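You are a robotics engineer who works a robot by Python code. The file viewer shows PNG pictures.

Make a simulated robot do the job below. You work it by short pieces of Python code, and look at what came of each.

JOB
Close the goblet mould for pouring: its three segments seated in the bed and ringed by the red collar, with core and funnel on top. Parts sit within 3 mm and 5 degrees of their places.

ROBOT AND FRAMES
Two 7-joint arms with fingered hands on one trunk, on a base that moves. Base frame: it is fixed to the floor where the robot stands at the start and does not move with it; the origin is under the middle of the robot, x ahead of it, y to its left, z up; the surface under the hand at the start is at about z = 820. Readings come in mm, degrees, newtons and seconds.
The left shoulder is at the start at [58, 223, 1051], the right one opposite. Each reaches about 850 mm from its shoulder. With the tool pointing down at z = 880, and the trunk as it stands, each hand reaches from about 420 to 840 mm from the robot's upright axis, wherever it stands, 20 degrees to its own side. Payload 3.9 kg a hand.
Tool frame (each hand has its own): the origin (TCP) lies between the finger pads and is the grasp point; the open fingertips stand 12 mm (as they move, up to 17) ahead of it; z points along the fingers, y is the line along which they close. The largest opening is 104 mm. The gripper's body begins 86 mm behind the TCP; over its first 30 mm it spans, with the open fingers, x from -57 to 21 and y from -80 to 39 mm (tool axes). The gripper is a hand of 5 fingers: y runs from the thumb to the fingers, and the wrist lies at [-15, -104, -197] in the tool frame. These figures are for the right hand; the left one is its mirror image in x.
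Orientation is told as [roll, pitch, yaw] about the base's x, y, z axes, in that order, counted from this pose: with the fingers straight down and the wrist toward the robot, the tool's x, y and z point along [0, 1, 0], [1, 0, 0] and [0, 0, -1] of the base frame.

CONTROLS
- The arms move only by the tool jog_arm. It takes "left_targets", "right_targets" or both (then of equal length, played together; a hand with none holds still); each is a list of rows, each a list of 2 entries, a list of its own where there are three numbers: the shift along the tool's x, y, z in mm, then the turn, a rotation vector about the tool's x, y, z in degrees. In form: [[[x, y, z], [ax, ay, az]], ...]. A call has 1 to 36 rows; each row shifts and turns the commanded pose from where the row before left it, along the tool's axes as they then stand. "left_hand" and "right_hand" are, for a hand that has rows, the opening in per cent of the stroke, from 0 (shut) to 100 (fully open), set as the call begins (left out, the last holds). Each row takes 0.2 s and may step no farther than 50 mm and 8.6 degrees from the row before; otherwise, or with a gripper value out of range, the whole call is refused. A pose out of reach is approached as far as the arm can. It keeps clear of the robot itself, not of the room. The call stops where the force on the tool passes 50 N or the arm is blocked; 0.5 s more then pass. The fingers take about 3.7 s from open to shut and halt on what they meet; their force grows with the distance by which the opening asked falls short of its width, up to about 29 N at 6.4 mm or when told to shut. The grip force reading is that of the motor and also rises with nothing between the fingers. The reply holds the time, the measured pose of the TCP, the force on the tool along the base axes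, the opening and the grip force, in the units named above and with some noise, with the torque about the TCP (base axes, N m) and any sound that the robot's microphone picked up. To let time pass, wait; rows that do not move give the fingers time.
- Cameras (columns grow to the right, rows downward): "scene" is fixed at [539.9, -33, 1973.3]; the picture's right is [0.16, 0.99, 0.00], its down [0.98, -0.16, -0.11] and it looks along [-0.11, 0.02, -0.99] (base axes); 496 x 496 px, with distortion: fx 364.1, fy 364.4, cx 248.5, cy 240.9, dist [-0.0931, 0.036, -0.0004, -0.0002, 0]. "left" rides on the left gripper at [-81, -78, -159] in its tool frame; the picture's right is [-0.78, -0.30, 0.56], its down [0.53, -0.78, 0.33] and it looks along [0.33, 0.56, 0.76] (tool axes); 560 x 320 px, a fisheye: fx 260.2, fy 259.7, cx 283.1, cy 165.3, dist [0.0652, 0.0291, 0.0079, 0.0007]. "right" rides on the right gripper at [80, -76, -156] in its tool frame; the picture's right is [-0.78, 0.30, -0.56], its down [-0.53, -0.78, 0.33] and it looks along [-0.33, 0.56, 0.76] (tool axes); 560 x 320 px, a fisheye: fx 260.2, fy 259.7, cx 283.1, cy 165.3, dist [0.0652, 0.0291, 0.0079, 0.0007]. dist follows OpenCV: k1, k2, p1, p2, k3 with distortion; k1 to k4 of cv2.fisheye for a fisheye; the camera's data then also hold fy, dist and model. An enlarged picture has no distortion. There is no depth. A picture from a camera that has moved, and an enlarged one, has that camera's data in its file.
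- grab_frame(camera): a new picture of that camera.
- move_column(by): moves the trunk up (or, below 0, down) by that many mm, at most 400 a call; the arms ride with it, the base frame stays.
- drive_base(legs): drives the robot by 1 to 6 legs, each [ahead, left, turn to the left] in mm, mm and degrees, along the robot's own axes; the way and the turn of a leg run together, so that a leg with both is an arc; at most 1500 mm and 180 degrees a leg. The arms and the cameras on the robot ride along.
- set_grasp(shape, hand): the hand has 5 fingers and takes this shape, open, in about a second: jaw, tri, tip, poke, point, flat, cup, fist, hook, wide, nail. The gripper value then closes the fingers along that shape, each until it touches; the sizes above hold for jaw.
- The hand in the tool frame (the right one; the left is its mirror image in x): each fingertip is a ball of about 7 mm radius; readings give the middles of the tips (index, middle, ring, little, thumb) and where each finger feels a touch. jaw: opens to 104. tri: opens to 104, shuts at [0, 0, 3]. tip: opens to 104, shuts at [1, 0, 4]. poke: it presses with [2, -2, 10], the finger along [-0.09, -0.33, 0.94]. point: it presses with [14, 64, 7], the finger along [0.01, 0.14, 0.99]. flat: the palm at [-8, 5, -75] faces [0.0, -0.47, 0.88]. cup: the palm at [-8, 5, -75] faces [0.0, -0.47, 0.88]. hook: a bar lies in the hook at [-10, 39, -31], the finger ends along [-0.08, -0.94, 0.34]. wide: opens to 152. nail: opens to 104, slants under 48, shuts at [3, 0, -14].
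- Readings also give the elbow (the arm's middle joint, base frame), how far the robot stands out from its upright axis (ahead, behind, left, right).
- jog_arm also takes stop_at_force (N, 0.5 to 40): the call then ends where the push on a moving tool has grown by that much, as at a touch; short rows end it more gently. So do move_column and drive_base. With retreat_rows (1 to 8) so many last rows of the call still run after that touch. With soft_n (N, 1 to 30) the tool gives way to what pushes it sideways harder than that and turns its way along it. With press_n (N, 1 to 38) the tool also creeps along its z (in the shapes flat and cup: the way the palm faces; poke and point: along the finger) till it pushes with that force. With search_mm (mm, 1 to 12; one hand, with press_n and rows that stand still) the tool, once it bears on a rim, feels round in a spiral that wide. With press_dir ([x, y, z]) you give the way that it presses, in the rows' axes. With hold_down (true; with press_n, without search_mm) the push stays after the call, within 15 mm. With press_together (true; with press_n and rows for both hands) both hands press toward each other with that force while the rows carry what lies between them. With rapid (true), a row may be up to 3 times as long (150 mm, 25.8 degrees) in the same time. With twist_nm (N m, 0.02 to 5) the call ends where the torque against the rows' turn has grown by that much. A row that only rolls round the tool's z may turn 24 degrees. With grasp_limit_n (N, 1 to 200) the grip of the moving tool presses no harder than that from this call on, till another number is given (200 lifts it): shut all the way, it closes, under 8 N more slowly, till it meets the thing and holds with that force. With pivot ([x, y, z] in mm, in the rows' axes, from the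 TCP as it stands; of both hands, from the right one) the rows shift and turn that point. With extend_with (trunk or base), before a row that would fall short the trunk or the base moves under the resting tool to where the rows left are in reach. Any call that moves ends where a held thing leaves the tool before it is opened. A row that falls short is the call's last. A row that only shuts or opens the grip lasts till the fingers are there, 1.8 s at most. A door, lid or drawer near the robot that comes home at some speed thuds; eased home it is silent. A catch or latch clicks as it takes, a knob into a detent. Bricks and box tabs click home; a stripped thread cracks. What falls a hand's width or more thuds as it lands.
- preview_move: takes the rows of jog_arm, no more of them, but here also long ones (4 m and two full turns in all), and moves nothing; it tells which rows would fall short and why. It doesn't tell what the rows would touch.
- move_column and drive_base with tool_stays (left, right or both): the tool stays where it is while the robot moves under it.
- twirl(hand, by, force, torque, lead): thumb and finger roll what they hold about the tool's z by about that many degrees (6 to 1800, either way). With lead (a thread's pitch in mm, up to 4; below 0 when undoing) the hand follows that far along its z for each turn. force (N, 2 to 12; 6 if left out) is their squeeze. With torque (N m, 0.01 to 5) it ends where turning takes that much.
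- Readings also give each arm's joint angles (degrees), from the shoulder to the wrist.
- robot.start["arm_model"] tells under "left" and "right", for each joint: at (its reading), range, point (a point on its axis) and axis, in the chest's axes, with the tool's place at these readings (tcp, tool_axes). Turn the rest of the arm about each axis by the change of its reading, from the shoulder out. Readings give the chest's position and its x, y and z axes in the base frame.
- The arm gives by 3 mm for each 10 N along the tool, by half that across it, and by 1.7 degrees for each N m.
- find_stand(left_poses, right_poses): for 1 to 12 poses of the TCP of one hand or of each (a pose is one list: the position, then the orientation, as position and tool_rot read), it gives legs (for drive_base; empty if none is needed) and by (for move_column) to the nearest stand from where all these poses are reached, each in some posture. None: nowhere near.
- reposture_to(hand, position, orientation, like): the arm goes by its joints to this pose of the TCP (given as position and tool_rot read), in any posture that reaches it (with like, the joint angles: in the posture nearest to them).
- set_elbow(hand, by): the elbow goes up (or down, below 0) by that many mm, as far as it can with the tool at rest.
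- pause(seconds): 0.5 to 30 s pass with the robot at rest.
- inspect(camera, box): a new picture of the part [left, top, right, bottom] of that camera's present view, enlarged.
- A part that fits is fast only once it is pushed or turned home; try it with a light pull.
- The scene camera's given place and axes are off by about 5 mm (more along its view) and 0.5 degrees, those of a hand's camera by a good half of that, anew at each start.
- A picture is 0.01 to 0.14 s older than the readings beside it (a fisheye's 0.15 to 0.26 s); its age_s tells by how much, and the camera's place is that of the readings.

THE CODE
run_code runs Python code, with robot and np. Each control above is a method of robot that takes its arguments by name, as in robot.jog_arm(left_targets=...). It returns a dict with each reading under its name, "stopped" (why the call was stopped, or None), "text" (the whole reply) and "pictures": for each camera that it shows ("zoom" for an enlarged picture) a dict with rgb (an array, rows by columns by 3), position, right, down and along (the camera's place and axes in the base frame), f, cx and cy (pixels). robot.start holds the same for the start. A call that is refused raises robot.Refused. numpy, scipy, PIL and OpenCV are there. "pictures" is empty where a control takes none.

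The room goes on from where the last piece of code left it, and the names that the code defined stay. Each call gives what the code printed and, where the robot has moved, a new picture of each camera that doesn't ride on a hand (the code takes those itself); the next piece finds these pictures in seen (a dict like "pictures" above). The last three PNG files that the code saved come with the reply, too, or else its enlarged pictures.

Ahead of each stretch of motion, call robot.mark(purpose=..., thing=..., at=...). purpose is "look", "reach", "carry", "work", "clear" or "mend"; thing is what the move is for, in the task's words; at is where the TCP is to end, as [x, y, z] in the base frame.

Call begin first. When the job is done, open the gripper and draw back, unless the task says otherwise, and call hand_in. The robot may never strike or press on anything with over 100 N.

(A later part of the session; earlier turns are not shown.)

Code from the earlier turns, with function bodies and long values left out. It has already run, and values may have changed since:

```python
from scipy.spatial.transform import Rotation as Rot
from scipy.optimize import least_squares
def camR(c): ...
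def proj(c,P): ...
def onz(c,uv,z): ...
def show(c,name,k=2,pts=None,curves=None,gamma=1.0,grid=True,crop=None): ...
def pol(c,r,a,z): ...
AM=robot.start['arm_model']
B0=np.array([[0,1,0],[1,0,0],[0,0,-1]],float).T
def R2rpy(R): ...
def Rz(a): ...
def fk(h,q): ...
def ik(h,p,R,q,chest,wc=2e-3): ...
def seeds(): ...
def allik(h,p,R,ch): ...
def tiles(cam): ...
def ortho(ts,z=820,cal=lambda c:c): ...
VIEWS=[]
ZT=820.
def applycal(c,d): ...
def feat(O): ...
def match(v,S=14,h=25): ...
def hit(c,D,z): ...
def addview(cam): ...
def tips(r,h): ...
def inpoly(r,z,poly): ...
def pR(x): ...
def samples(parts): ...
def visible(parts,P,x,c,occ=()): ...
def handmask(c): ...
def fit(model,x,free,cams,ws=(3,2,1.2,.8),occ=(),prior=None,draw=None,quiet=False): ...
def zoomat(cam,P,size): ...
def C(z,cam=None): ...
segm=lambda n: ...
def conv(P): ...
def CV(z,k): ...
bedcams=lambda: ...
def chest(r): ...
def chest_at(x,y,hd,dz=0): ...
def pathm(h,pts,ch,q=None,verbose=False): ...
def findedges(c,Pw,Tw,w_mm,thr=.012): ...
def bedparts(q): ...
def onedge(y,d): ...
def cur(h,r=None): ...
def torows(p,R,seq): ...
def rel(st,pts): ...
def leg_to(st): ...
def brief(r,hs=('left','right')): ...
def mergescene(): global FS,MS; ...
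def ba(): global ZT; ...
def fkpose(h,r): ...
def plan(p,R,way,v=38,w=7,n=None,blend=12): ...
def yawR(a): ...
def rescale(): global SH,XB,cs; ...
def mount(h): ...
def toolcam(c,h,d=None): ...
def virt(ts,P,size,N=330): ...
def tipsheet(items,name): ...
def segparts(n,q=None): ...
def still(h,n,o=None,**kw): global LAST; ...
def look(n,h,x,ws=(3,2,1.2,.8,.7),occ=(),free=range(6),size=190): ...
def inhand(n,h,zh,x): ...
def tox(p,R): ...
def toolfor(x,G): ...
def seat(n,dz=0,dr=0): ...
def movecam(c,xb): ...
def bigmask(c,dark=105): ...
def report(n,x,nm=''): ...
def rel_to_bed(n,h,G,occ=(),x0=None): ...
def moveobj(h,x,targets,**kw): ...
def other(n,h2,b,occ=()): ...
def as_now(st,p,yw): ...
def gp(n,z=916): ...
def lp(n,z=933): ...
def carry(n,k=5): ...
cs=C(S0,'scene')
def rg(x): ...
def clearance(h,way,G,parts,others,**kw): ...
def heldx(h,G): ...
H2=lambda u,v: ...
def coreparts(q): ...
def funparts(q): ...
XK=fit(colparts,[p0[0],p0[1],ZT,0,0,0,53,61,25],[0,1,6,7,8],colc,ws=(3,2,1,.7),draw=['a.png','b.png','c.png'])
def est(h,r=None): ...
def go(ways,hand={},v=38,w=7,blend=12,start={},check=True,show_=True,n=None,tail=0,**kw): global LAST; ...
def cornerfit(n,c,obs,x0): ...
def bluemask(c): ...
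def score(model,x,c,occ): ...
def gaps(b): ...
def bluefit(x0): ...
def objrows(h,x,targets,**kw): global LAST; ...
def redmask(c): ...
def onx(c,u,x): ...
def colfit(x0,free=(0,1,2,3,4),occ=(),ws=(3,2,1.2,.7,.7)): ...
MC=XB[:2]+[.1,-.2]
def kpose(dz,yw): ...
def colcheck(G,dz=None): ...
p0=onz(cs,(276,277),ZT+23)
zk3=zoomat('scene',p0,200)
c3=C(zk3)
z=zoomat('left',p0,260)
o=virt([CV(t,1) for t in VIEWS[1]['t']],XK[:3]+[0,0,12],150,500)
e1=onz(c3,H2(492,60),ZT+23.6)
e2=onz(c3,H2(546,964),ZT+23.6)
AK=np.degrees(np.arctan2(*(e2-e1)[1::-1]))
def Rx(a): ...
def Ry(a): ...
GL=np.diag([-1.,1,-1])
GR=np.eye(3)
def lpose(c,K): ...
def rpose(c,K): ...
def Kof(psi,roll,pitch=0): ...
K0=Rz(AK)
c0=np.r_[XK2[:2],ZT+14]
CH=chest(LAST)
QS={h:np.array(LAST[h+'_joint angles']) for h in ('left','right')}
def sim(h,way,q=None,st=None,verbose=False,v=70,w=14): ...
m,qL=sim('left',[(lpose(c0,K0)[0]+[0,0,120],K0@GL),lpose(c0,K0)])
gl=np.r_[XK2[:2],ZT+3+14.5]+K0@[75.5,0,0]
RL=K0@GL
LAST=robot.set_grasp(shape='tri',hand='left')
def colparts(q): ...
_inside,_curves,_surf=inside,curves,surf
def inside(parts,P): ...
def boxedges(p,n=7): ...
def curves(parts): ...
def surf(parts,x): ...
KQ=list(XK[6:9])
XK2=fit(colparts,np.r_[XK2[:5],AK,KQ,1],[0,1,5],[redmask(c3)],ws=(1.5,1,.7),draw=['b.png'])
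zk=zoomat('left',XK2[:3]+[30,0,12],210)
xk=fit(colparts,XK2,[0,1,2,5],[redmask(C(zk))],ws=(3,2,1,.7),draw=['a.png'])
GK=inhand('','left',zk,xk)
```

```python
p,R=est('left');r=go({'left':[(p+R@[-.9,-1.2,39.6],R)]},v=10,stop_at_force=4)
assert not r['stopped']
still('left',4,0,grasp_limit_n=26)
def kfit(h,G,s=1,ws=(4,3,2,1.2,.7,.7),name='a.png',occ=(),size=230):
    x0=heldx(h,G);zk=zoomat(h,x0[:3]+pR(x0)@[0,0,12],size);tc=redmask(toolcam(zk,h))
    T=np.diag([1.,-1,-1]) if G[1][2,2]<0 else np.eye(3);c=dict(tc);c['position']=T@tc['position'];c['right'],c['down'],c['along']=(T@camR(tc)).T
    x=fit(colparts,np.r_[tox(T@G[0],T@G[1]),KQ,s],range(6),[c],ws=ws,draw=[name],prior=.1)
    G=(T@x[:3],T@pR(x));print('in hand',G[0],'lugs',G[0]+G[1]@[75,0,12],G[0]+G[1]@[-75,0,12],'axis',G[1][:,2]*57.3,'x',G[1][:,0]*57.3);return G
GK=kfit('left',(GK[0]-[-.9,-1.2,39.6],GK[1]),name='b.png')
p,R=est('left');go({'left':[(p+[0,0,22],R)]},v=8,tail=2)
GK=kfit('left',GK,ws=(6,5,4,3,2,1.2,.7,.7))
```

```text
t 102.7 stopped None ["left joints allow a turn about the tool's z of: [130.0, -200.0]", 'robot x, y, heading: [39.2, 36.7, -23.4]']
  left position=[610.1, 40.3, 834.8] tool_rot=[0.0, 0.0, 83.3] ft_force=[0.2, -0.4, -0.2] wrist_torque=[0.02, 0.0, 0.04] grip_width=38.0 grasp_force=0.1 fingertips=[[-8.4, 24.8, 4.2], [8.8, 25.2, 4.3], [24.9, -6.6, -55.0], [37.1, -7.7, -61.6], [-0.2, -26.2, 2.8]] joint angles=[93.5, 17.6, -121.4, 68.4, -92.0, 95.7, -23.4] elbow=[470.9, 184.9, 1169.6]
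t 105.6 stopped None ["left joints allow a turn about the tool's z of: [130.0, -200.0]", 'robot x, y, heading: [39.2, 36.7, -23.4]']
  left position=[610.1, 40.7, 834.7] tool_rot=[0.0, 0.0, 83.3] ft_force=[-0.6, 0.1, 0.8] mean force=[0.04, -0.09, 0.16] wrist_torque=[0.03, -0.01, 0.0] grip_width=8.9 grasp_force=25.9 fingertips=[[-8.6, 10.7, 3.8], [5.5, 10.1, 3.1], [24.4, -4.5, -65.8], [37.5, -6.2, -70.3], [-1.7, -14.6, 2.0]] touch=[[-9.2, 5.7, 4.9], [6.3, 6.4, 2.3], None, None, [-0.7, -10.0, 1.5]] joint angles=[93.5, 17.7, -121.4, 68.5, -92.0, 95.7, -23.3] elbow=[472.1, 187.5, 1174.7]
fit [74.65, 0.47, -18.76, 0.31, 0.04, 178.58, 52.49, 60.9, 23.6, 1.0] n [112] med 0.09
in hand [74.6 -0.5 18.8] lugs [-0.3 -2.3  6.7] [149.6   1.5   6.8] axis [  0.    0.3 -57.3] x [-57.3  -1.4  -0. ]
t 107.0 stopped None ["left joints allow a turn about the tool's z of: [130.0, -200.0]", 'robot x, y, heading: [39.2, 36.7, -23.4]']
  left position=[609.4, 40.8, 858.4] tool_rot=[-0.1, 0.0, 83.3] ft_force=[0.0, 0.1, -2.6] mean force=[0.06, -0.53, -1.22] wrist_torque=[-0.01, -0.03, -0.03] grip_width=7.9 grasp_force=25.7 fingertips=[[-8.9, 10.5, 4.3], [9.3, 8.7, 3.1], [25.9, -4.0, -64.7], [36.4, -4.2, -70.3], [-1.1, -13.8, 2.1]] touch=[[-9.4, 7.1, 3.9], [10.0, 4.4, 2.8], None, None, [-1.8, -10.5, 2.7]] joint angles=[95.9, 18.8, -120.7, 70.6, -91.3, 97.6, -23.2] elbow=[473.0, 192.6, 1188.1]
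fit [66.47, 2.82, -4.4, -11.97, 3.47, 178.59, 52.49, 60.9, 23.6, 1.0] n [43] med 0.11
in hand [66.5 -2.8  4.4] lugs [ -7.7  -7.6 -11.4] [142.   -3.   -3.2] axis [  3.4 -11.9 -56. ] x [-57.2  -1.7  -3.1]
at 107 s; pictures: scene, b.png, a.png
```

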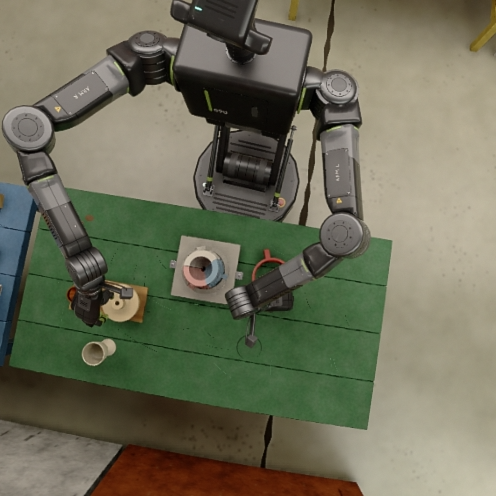

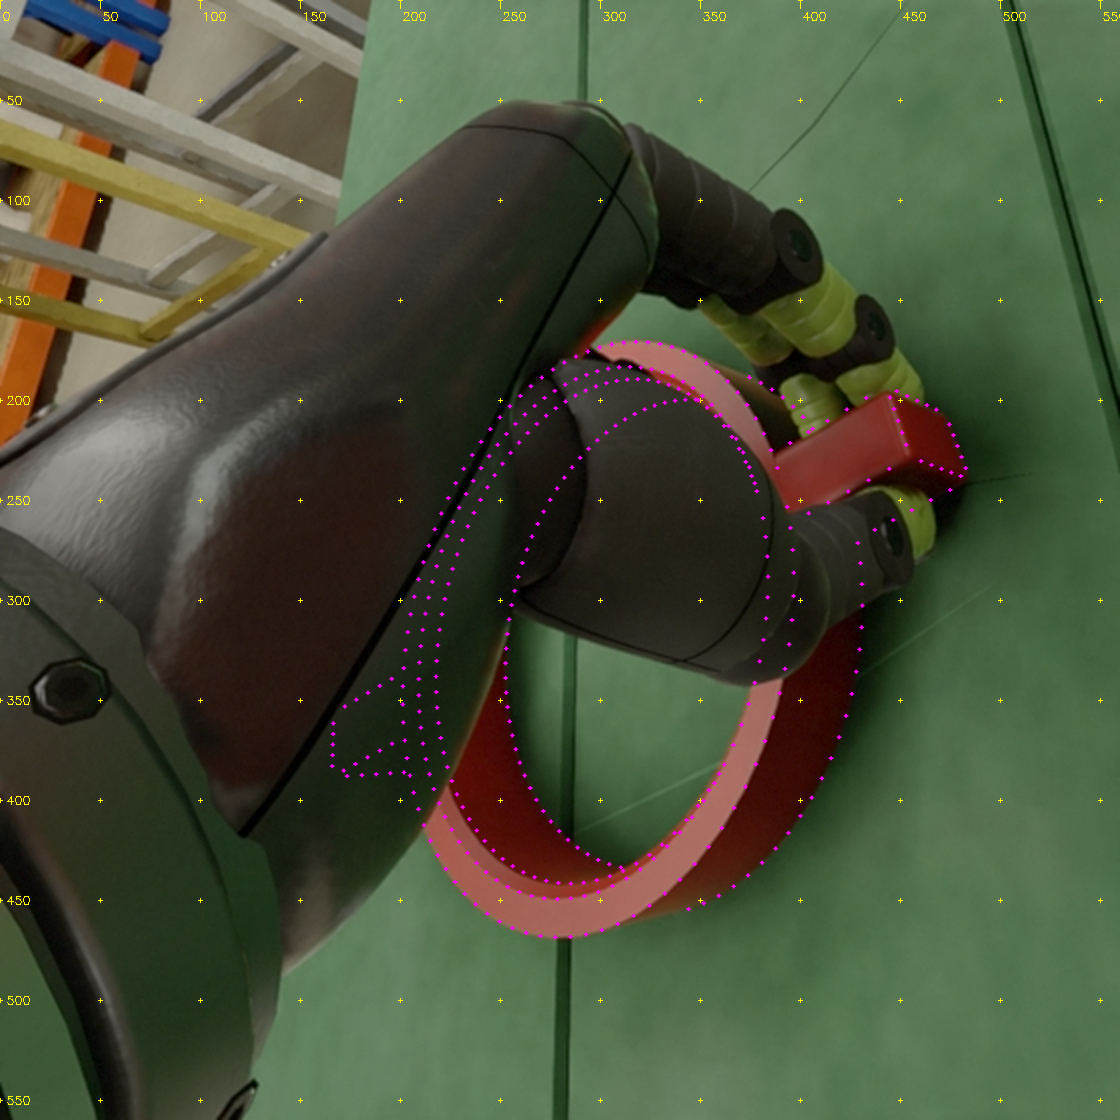

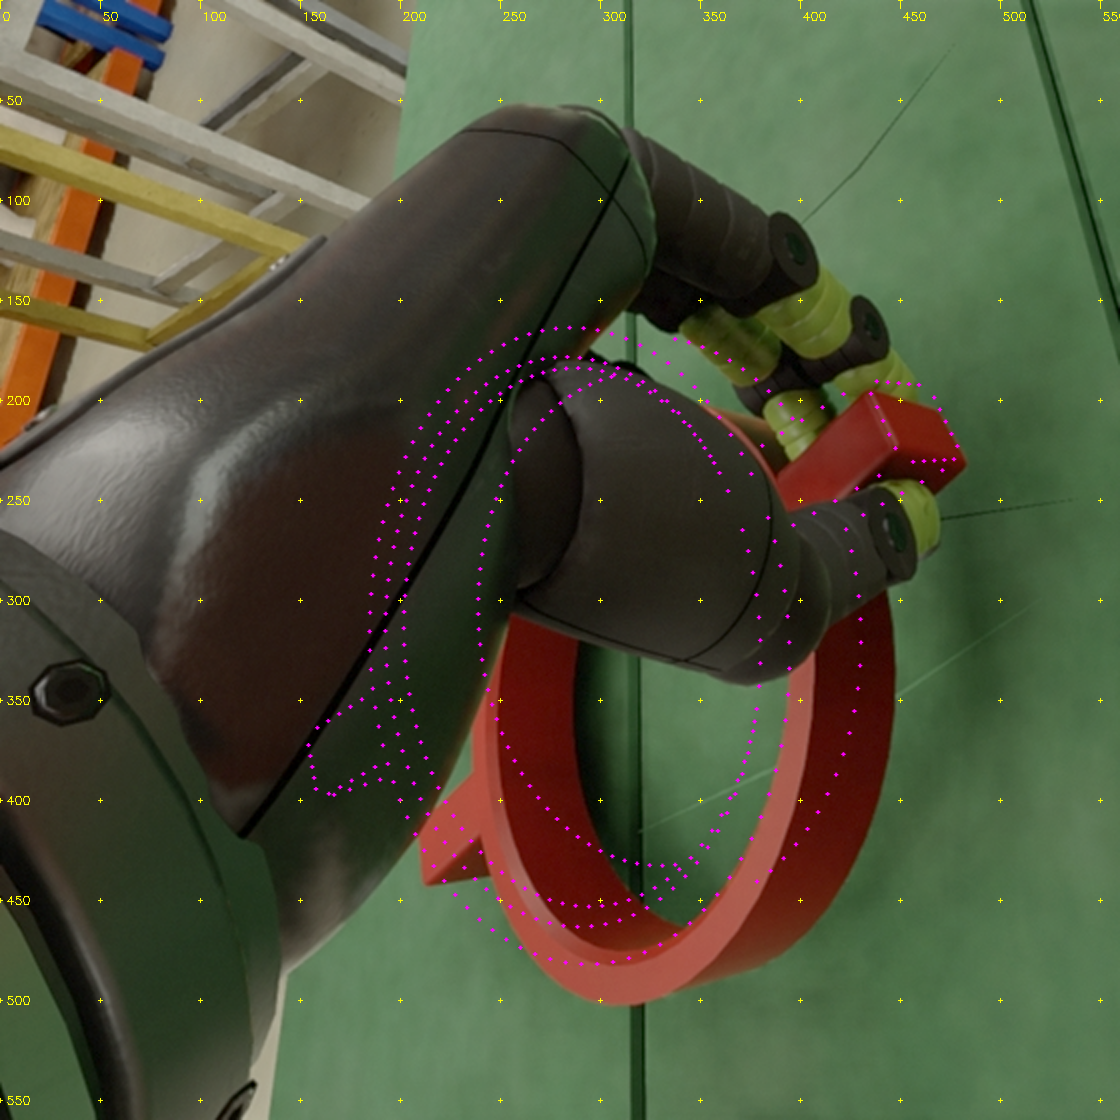

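```python
def kcorners(h,zk,obs,G):
    tc=toolcam(zk,h);Q=np.array([q for q,_ in obs],float);U=np.array([H2(*u) for _,u in obs])
    def f(x): return (proj(tc,Q@(Rot.from_rotvec(x[3:]).as_matrix()@G[1]).T+x[:3])-U).ravel()
    s=least_squares(f,np.r_[G[0],0,0,0]);print(s.fun);return s.x[:3],Rot.from_rotvec(s.x[3:]).as_matrix()@G[1]
Gp=(np.array([74.65,-.47,18.76]),Rz(1.42)@GL);x0=heldx('left',Gp);zk=zoomat('left',x0[:3]+pR(x0)@[0,0,12],230)
GK=kcorners('left',zk,[((89.5,7.65,23.6),(865,392)),((89.5,-7.65,23.6),(893,452)),((89.5,-7.65,0),(966,465)),((89.5,7.65,0),(935,403)),((-89.5,-7.65,23.6),(427,885)),((-60.4,-7.65,23.6),(482,835))],Gp)
GK=kfit('left',GK,ws=(3,2,1.2,.7,.7));x=heldx('left',GK);print(x,'lowest',surf(colparts(KQ),x)[:,2].min()-ZT)
zs=redmask(C(zoomat('scene',x[:3],220)));x=fit(colparts,np.r_[x,KQ,1],range(6),[zs,redmask(C(zk))],draw=['b.png']);print('lowest',surf(colparts(KQ),x)[:,2].min()-ZT)
```

```text
[-1.8 -1.5  1.3  0.6  1.  -0.  -0.8  1.3 -0.7  0.7  0.9 -1.1]
fit [71.55, 14.16, -29.26, 1.86, 7.96, -171.9, 52.49, 60.9, 23.6, 1.0] n [153] med 0.14
in hand [ 71.5 -14.2  29.3] lugs [-0.4 -3.   7.4] [146.8 -24.5  27.3] axis [  7.9   1.8 -56.7] x [-56.2   8.2  -7.6]
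[535.2  35.2 830.1  -2.6  -7.7   1.4] lowest 0.04415183274454648
fit [535.65, 35.32, 830.61, -2.49, -7.6, 0.9, 52.49, 60.9, 23.6, 1.0] n [101, 139] med 0.15
lowest 0.7528128820075608
at 107 s; pictures: a.png, b.png
```

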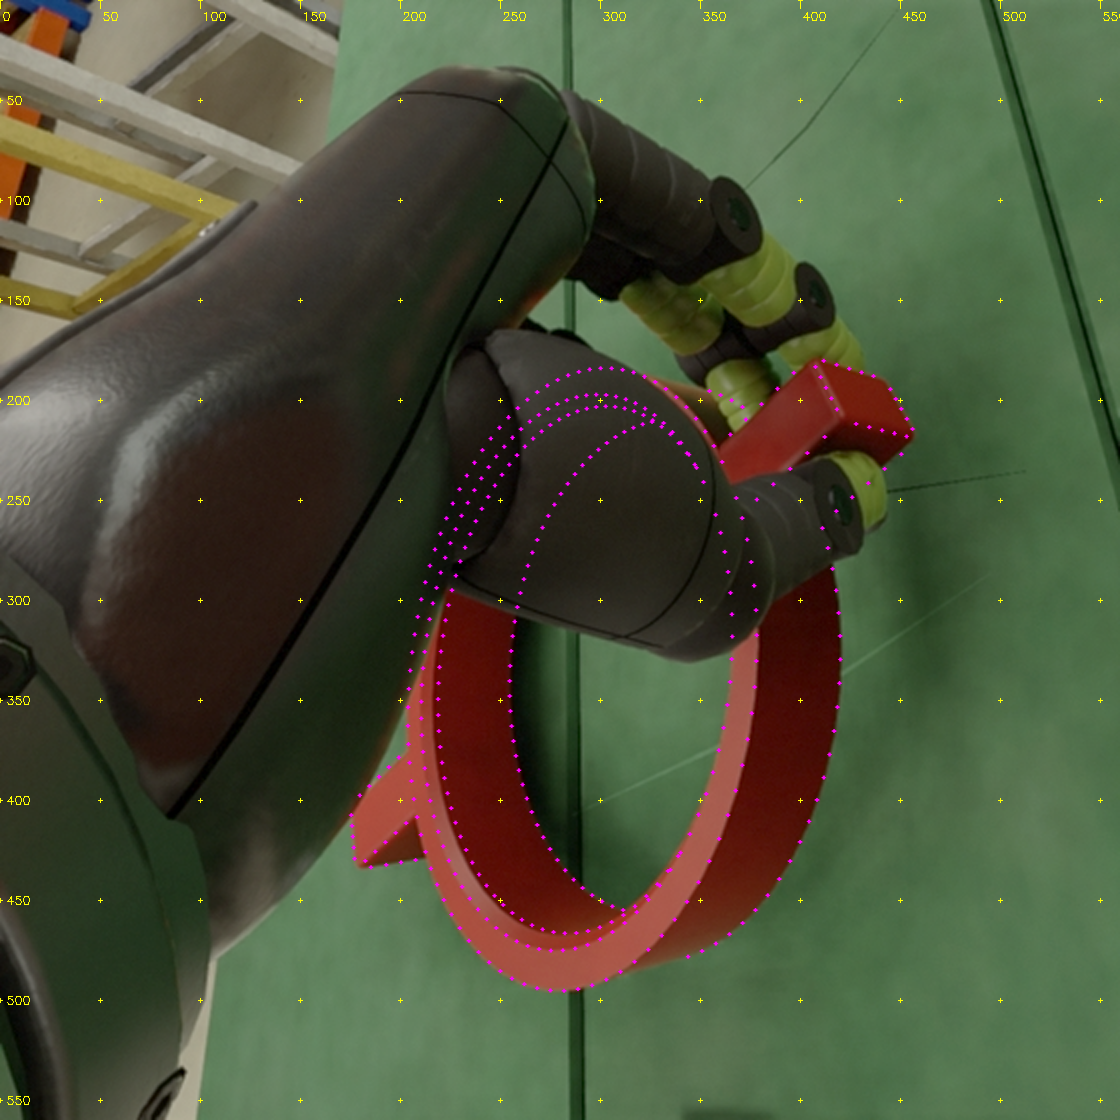

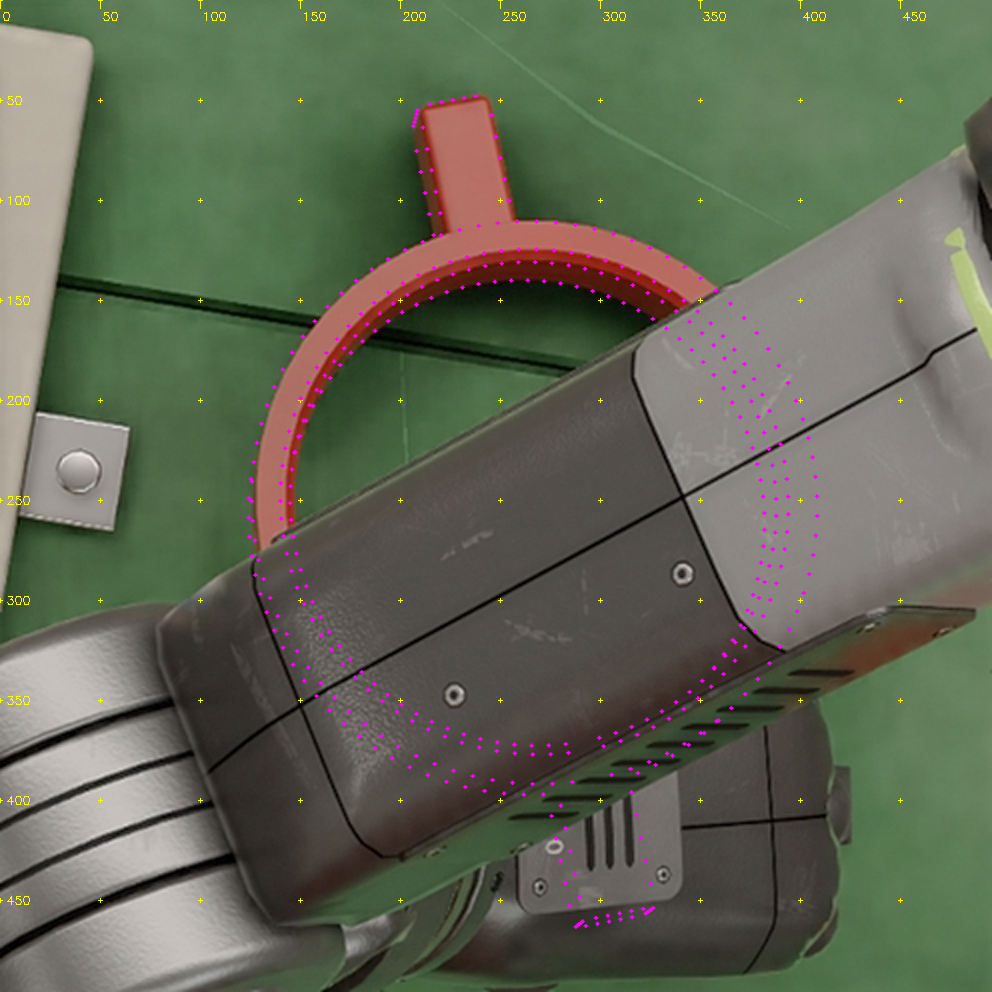

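```python
def Lor(psi,rho): return Rz(psi)@Rx(-rho)@B0
def Ror(psi,rho): return Rz(psi)@Rx(rho)@B0
print(Lor(0,20)[:,2],Ror(0,20)[:,2])
QS={h:np.array(LAST[h+'_joint angles']) for h in ('left','right')}
def two(c,psi,rho=20,r=73): u=pol((0,0),r,psi+90,0);return (np.array(c)+u,Lor(psi,rho)),(np.array(c)-u,Ror(psi,rho))
for c,psi in [((545,110),8),((545,110),0),((520,110),0),((520,100),-8),((560,90),0)]:
  for rho in (15,22):
    a=two((*c,838),psi,rho);b_=two((*c,970),psi,rho);o=[]
    for pm in (-24,-10):
        d=two((*MC,975),pm,rho);e=two((*MC,905),pm,rho)
        o+=[pm,sim('left',[a[0],b_[0],d[0],e[0]],st=a[0])[0],sim('right',[b_[1],a[1],b_[1],d[1],e[1]])[0]]
    print(c,psi,rho,o)
sim('left',[(np.array([540,35,995.]),Lor(83,40)),(np.array([540,30,995.]),Lor(0,70)),(np.array([540,140,950.]),Lor(0,45)),(np.array([540,180,838.]),Lor(0,20))],verbose=True)
```

```text
[ 0.  -0.3 -0.9] [ 0.   0.3 -0.9]
(545, 110) 8 15 [-24, 8, 21, -10, 8, 21]
(545, 110) 8 22 [-24, 7, 24, -10, 7, 24]
(545, 110) 0 15 [-24, 12, 21, -10, 11, 21]
(545, 110) 0 22 [-24, 12, 24, -10, 10, 24]
(520, 110) 0 15 [-24, 7, 23, -10, 7, 23]
(520, 110) 0 22 [-24, 8, 25, -10, 7, 27]
(520, 100) -8 15 [-24, 11, 24, -10, 10, 24]
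(520, 100) -8 22 [-24, 12, 24, -10, 10, 24]
(560, 90) 0 15 [-24, 15, 23, -10, 14, 23]
(560, 90) 0 22 [-24, 14, 26, -10, 13, 26]
[603.  40. 871.] [  99.   19. -123.   76.  -91.   96.  -18.] 0.0 el [ 471.  194. 1203.] wr [ 563.  -60. 1067.]
[583.  39. 909.] [ 106.   21. -125.   91.  -94.   96.   -2.] 0.0 el [ 467.  207. 1240.] wr [ 506.  -57. 1096.]
[560.  37. 955.] [ 114.   19. -128.  105.  -97.   97.   16.] 0.0 el [ 455.  202. 1283.] wr [ 442.  -54. 1121.]
[540.  35. 995.] [ 121.   16. -130.  115.  -99.   98.   30.] 0.0 el [ 438.  189. 1320.] wr [ 387.  -46. 1136.]
[540.  34. 995.] [ 120.   23. -129.  125. -115.   97.   29.] 0.0 el [ 448.  231. 1306.] wr [ 366.   -2. 1130.]
[540.  33. 995.] [ 117.   33. -130.  133. -134.   95.   24.] 0.0 el [ 453.  280. 1285.] wr [ 356.   45. 1120.]
[540.  33. 995.] [ 112.   45. -129.  138. -154.   90.   13.] 0.0 el [ 447.  346. 1246.] wr [ 356.   92. 1107.]
[540.  32. 995.] [ 115.   55. -133.  139. -164.   74.    5.] 16.3 el [ 424.  396. 1241.] wr [ 368.  137. 1092.]
[540.  31. 995.] [   5.   21.    0.  137. -160.   69.  -95.] 0.0 el [223. 329. 872.] wr [ 391.  177. 1074.]
[540.  30. 995.] [   2.   26.    5.  130. -138.   56. -109.] 0.0 el [223. 361. 884.] wr [ 422.  210. 1055.]
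[540.  67. 980.] [  -2.   42.    6.  128. -127.   50. -112.] 0.0 el [235. 435. 933.] wr [ 436.  247. 1060.]
[540. 125. 956.] [ -11.   55.   12.  129. -125.   50. -112.] 0.0 el [233. 492. 993.] wr [ 436.  283. 1076.]
[540. 156. 905.] [ -13.   58.    9.  127. -132.   54. -115.] 0.0 el [ 233.  500. 1005.] wr [ 436.  281. 1058.]
[540. 174. 855.] [ -10.   57.    1.  125. -143.   59. -116.] 0.0 el [237. 494. 999.] wr [ 436.  267. 1029.]
[540. 180. 838.] [  -9.   57.   -3.  124. -146.   60. -115.] 0.0 el [241. 493. 999.] wr [ 436.  261. 1018.]
at 107 s; pictures: none, as the robot has not moved
```

```python
p,R=est('left');go({'left':[(p+[0,0,-22],R)]},v=8)
still('left',1,30)
p,R=est('left');go({'left':[(p+[0,0,34],R)]},v=14)
LAST=robot.set_grasp(shape='tip',hand='left');brief(LAST,['left'])
still('left',2,33)
x0=np.r_[534,36,ZT,0,0,1,KQ,1];zs=redmask(C(zoomat('scene',x0[:3],220)));XK2=fit(colparts,x0,[0,1,5],[zs],ws=(5,4,3,2,1,.7),draw=['b.png'])
zk=zoomat('left',XK2[:3]+[30,0,12],230);xk=fit(colparts,XK2,[0,1,2,5],[redmask(C(zk))],ws=(3,2,1,.7),draw=['a.png']);GK=inhand('','left',zk,xk);print(GK[0],GK[1]*57.3,GK[0]+GK[1]@[72,0,11.8])
```

```text
t 108.3 stopped None ["left joints allow a turn about the tool's z of: [130.0, -200.0]", 'robot x, y, heading: [39.2, 36.7, -23.4]']
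  left position=[608.6, 41.3, 837.7] tool_rot=[0.3, -0.2, 83.3] ft_force=[0.2, -0.4, -0.5] wrist_torque=[0.07, 0.05, 0.01] grip_width=8.6 grasp_force=26.1 fingertips=[[-8.9, 10.5, 4.3], [7.4, 9.1, 3.0], [25.9, -4.0, -64.7], [36.4, -4.2, -70.3], [-1.2, -14.8, 2.1]] touch=[[-9.3, 6.7, 4.1], [8.0, 5.6, 2.4], None, None, [-1.0, -10.3, 2.9]] joint angles=[93.5, 17.8, -121.2, 68.5, -92.1, 96.0, -23.4] elbow=[472.9, 183.9, 1174.9]
t 110.1 stopped None ["left joints allow a turn about the tool's z of: [130.0, -200.0]", 'robot x, y, heading: [39.2, 36.7, -23.4]']
  left position=[609.1, 41.5, 836.1] tool_rot=[0.0, -0.1, 83.3] ft_force=[0.0, 0.2, 0.3] mean force=[-0.03, -0.17, 0.15] wrist_torque=[0.0, 0.0, 0.01] grip_width=31.1 grasp_force=0.1 fingertips=[[-9.1, 23.7, 5.3], [7.6, 23.5, 3.1], [24.7, -7.3, -55.4], [36.9, -7.6, -63.1], [-0.5, -23.5, 3.2]] joint angles=[93.5, 17.9, -121.2, 68.6, -92.2, 95.8, -23.3] elbow=[472.7, 185.2, 1170.9]
t 111.4 stopped None ["left joints allow a turn about the tool's z of: [130.0, -210.0]", 'robot x, y, heading: [39.2, 36.7, -23.4]']
  left position=[608.9, 38.9, 868.7] tool_rot=[0.1, -0.1, 83.3] ft_force=[0.6, -0.5, 0.5] wrist_torque=[0.04, 0.01, 0.02] grip_width=31.2 grasp_force=0.1 fingertips=[[-9.1, 23.7, 5.3], [7.6, 23.5, 3.1], [24.8, -6.7, -55.3], [37.0, -8.8, -61.7], [-0.5, -23.5, 3.2]] joint angles=[97.0, 19.1, -120.0, 71.5, -90.9, 98.7, -23.3] elbow=[471.2, 195.0, 1190.2]
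t 112.3 stopped None ['robot x, y, heading: [39.2, 36.7, -23.4]']
  left position=[609.1, 39.2, 868.6] tool_rot=[0.0, -0.1, 83.3] ft_force=[-0.1, 0.8, 0.0] wrist_torque=[0.0, 0.0, -0.02] grip_width=103.8 grasp_force=0.1 fingertips=[[-1.6, 59.4, 2.6], [8.9, -3.4, -43.1], [24.8, -6.7, -55.3], [37.0, -8.8, -61.7], [0.0, -59.5, 1.3]] joint angles=[97.0, 19.1, -120.0, 71.4, -90.9, 98.7, -23.4] elbow=[471.2, 195.0, 1190.2]
t 114.5 stopped None ["left joints allow a turn about the tool's z of: [130.0, -210.0]", 'robot x, y, heading: [39.2, 36.7, -23.4]']
  left position=[609.1, 39.1, 868.6] tool_rot=[0.0, -0.1, 83.3] ft_force=[-0.9, -0.5, -0.4] mean force=[0.07, 0.09, 0.05] wrist_torque=[-0.02, 0.01, 0.0] grip_width=34.9 grasp_force=0.0 fingertips=[[-0.6, 23.2, 4.3], [9.0, -3.9, -46.9], [24.8, -6.7, -55.3], [37.0, -8.8, -61.7], [-0.6, -25.3, 2.7]] joint angles=[97.0, 19.1, -120.0, 71.4, -90.9, 98.7, -23.4] elbow=[471.2, 195.0, 1190.2]
fit [532.5, 37.67, 817.74, 0.0, 0.0, 0.38, 52.49, 60.9, 23.6, 1.0] n [150] med 0.09
fit [533.74, 37.04, 816.61, 0.0, 0.0, -0.06, 52.49, 60.9, 23.6, 1.0] n [200] med 0.13
[ 73.7 -11.5  52.9] [[-56.9   6.7   0.1]
 [  6.7  56.9   0.2]
 [ -0.1   0.2 -57.3]] [ 2.2 -3.1 41. ]
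at 115 s; pictures: scene, b.png, a.png
```

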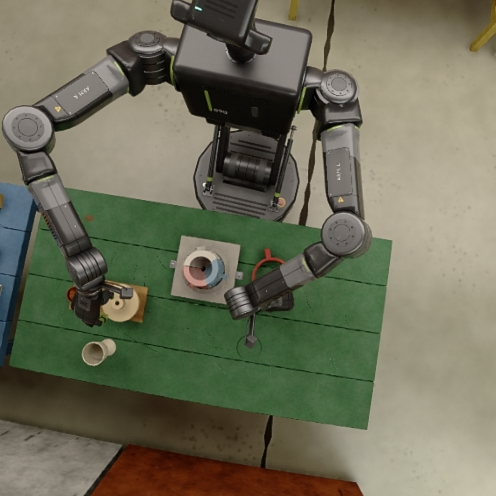

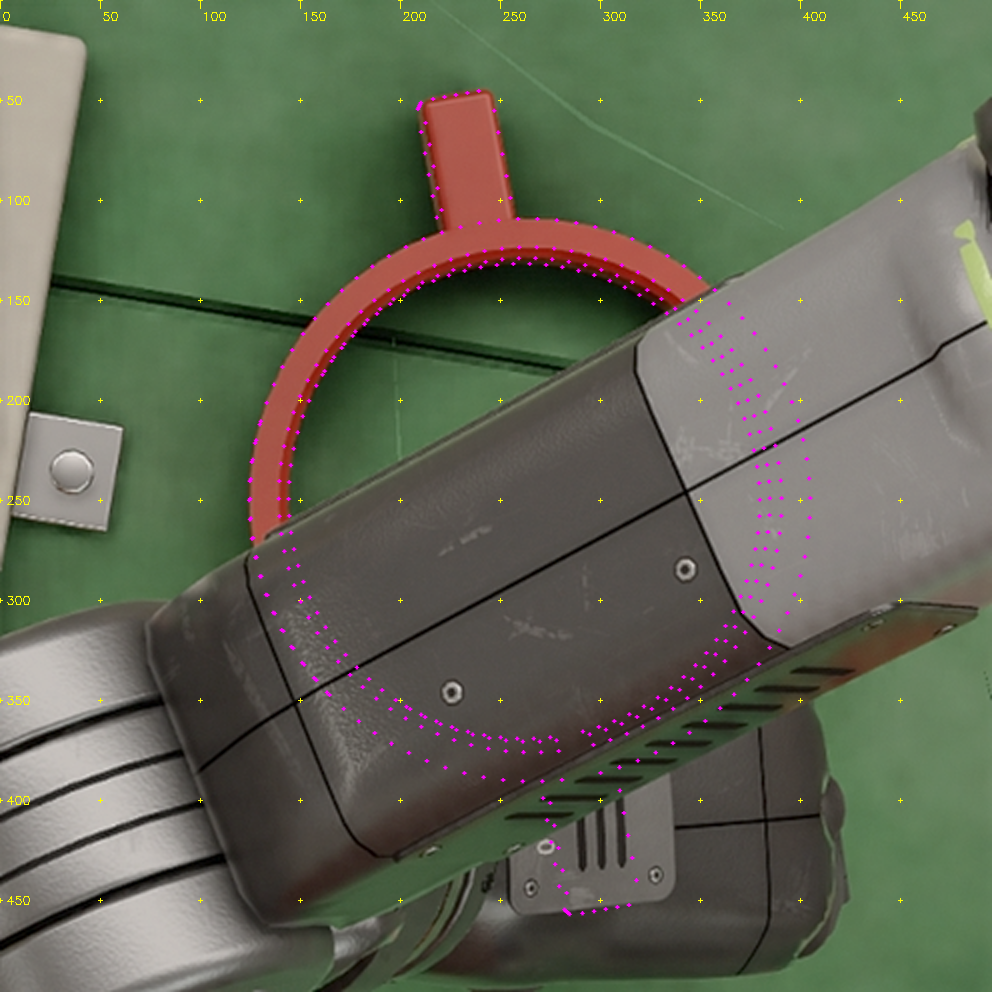

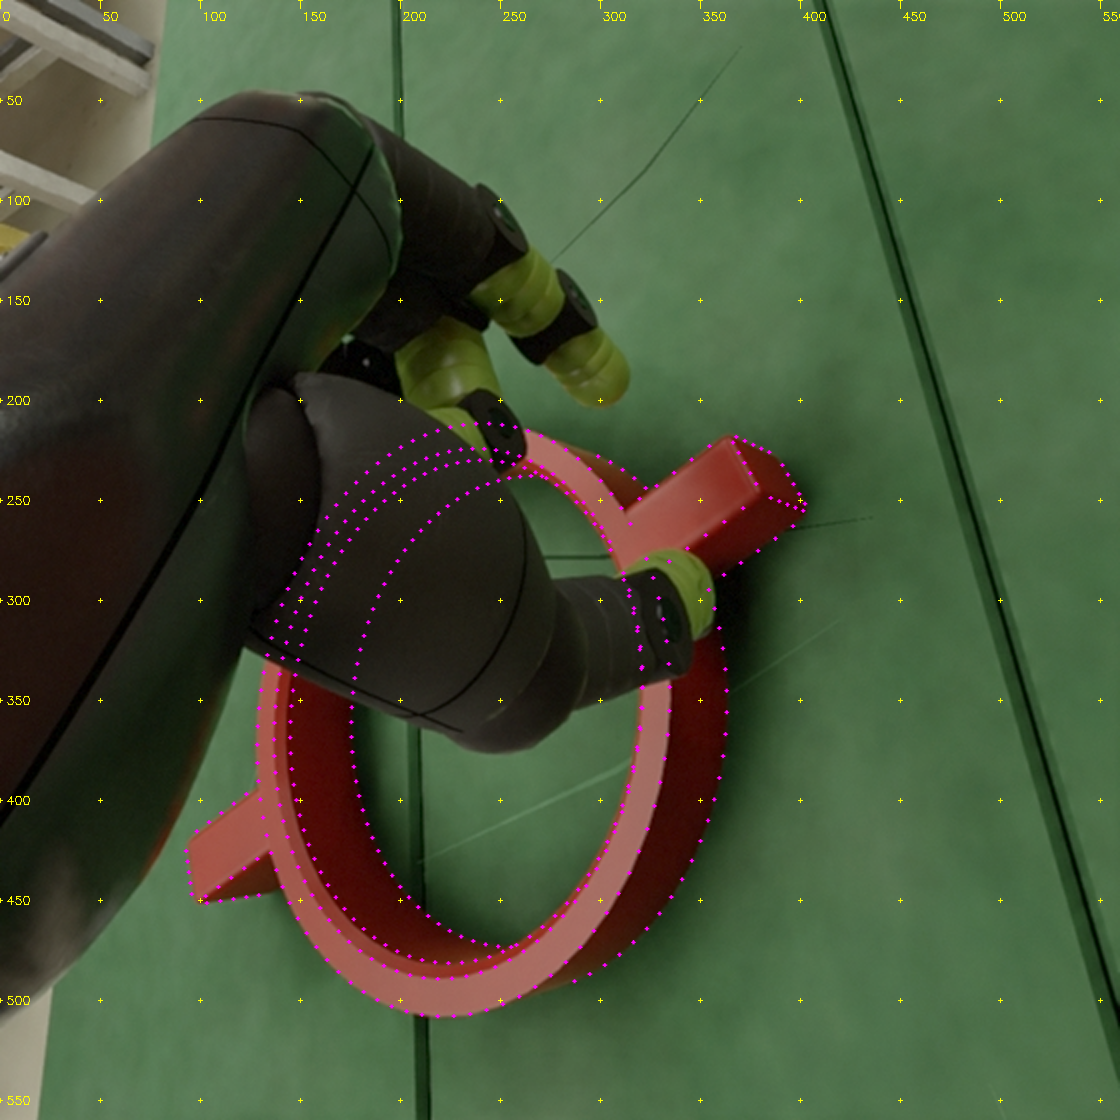

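```python
z=zoomat('scene',np.array([520,-60,840.]),480); show(C(z),'a.png')
l=robot.grab_frame(camera='left')['pictures']['left']
from PIL import Image
Image.fromarray(l['rgb']).resize((1120,640),Image.LANCZOS).save('b.png')
s=robot.grab_frame(camera='scene')['pictures']['scene']
Image.fromarray(s['rgb']).resize((992,992),Image.LANCZOS).save('c.png')
```

```text
at 115 s; pictures: a.png, b.png, c.png
```

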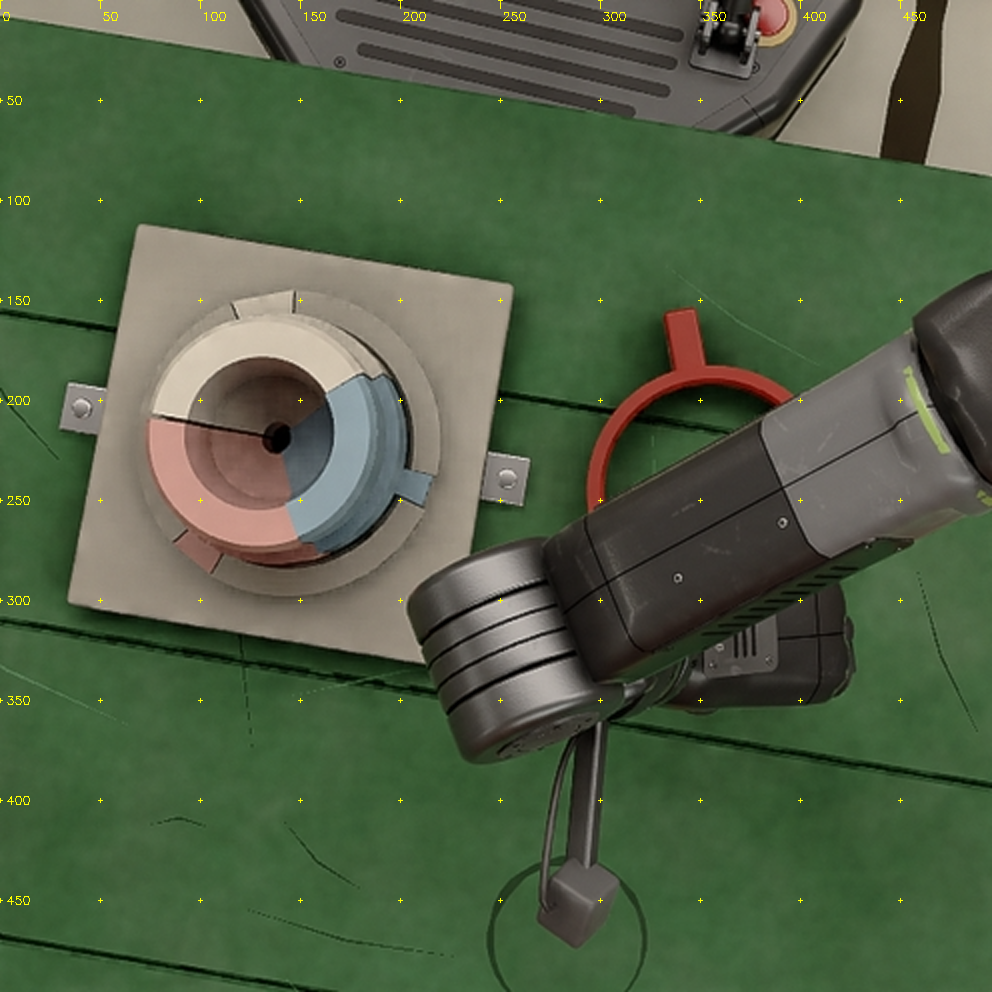

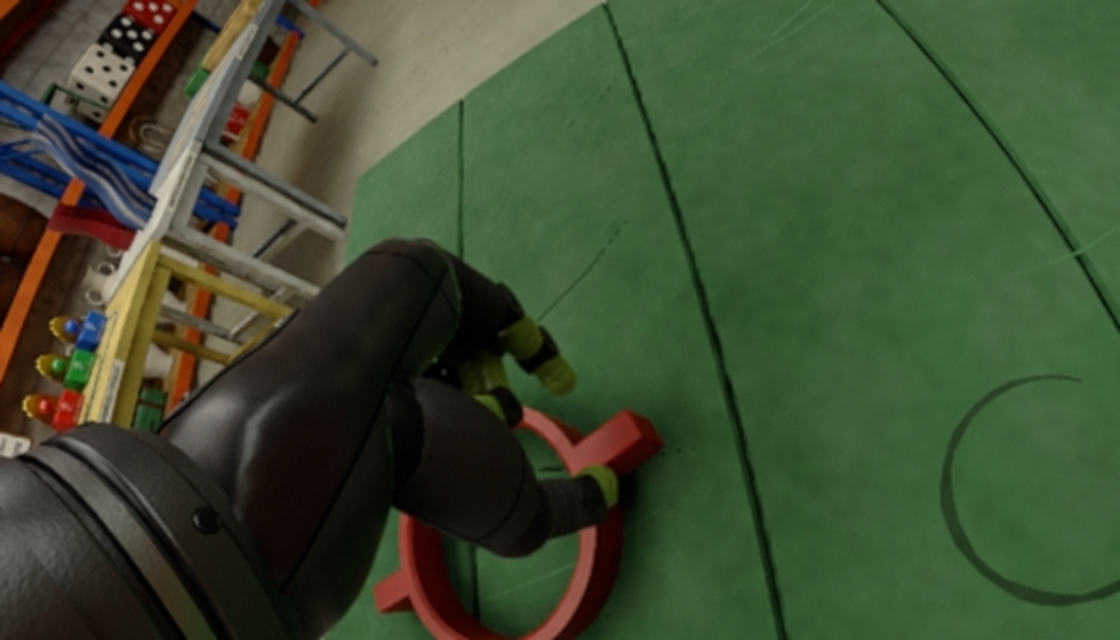

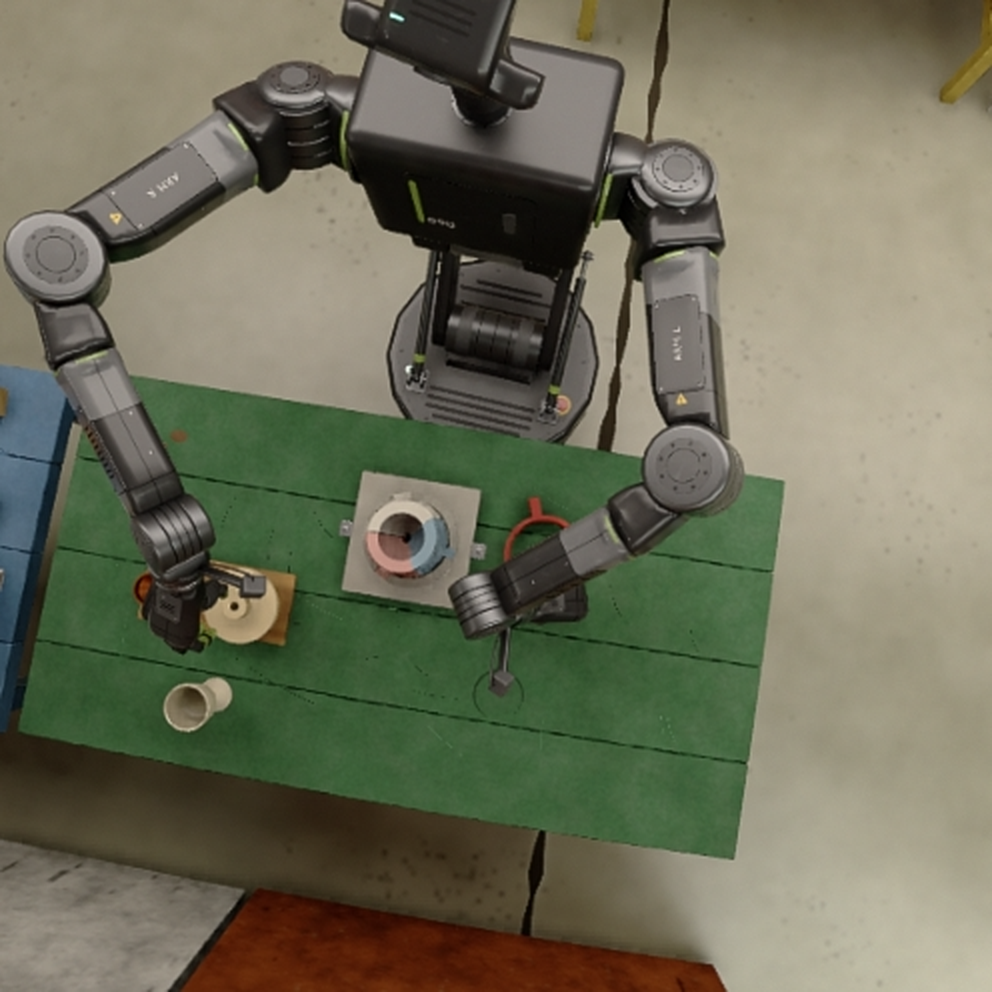

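```python
np.set_printoptions(precision=2,suppress=True)
print(Lor(90,0));print(Lor(90,40));print(Lor(0,20)); print(Ror(0,20))
print(AM['left']['rg'],AM['right']['rg'],QS,CH)
```

```text
[[-1.  0.  0.]
 [ 0.  1.  0.]
 [ 0.  0. -1.]]
[[-0.77  0.    0.64]
 [ 0.    1.   -0.  ]
 [-0.64  0.   -0.77]]
[[ 0.    1.    0.  ]
 [ 0.94  0.   -0.34]
 [-0.34  0.   -0.94]]
[[ 0.    1.    0.  ]
 [ 0.94  0.    0.34]
 [ 0.34  0.   -0.94]]
[[ -66.  170.]
 [ -23.  147.]
 [-147.  147.]
 [   2.  144.]
 [-164.  164.]
 [-115.  115.]
 [-172.  172.]] [[ -66.  170.]
 [ -23.  147.]
 [-147.  147.]
 [   2.  144.]
 [-164.  164.]
 [-115.  115.]
 [-172.  172.]] {'left': array([  95.9,   18.8, -120.7,   70.6,  -91.3,   97.6,  -23.2]), 'right': array([ 112.4,   33.1, -122.7,   78.9, -103. ,   52.7, -114.4])} (array([  23.3,   42.2, 1177.5]), array([[ 0.92,  0.39,  0.04],
       [-0.39,  0.92, -0.02],
       [-0.04,  0.  ,  1.  ]]))
at 115 s; pictures: none, as the robot has not moved
```

```python
p,R=est('left')
tg=p+R@np.array([2.5,-2.0,33.0]);print(tg)
robot.mark(purpose='mend',thing='red collar',at=tg.tolist())
go({'left':[(tg+[0,0,14],yawR(90)),(tg,yawR(90))]},v=14,blend=4,stop_at_force=6)
if not LAST['stopped']:
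    still('left',4,0,grasp_limit_n=10)
G0=(np.array([72.,-1.,19.8]),np.diag([-1.,1,-1]))
GK=kfit('left',G0,1)
zz=zoomat('left',est('left')[0],110);show(toolcam(zz,'left'),'b.png',gamma=.7)
```

```text
[606.39  37.46 835.6 ]
t 116.5 stopped None ["left joints allow a turn about the tool's z of: [140.0, -200.0]", 'robot x, y, heading: [39.2, 36.7, -23.4]']
  left position=[606.5, 38.0, 837.1] tool_rot=[-0.1, -0.3, 89.7] ft_force=[0.8, 0.1, -0.2] wrist_torque=[0.0, 0.0, -0.01] grip_width=35.3 grasp_force=0.0 fingertips=[[-0.6, 23.2, 4.3], [9.0, -3.9, -46.9], [24.8, -6.7, -55.3], [37.0, -8.8, -61.7], [-0.6, -25.3, 2.7]] joint angles=[92.4, 16.9, -119.9, 65.4, -89.7, 98.1, -19.5] elbow=[470.2, 177.4, 1163.3]
t 118.8 stopped None ["left joints allow a turn about the tool's z of: [140.0, -200.0]", 'robot x, y, heading: [39.2, 36.7, -23.4]']
  left position=[606.6, 38.2, 837.0] tool_rot=[0.0, -0.3, 89.7] ft_force=[0.3, 0.5, 0.1] mean force=[0.17, 0.14, 0.23] wrist_torque=[0.0, -0.01, 0.02] grip_width=14.1 grasp_force=9.8 fingertips=[[-1.2, 11.9, 4.0], [8.8, -2.1, -53.9], [24.9, -7.2, -62.3], [35.6, -6.9, -68.0], [-0.7, -13.4, 1.9]] touch=[[-1.2, 7.3, 3.6], None, None, None, [-1.5, -8.7, 2.5]] joint angles=[92.4, 16.8, -119.9, 65.3, -89.6, 98.1, -19.5] elbow=[470.2, 177.4, 1163.3]
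fit [72.34, 1.85, -20.31, 0.57, -0.2, 180.25, 52.49, 60.9, 23.6, 1.0] n [124] med 0.11
in hand [72.34 -1.85 20.31] lugs [-2.7  -1.41  8.57] [147.29  -2.05   8.05] axis [ -0.2    0.57 -57.3 ] x [-57.3    0.24   0.2 ]
at 119 s; pictures: scene, a.png, b.png
```

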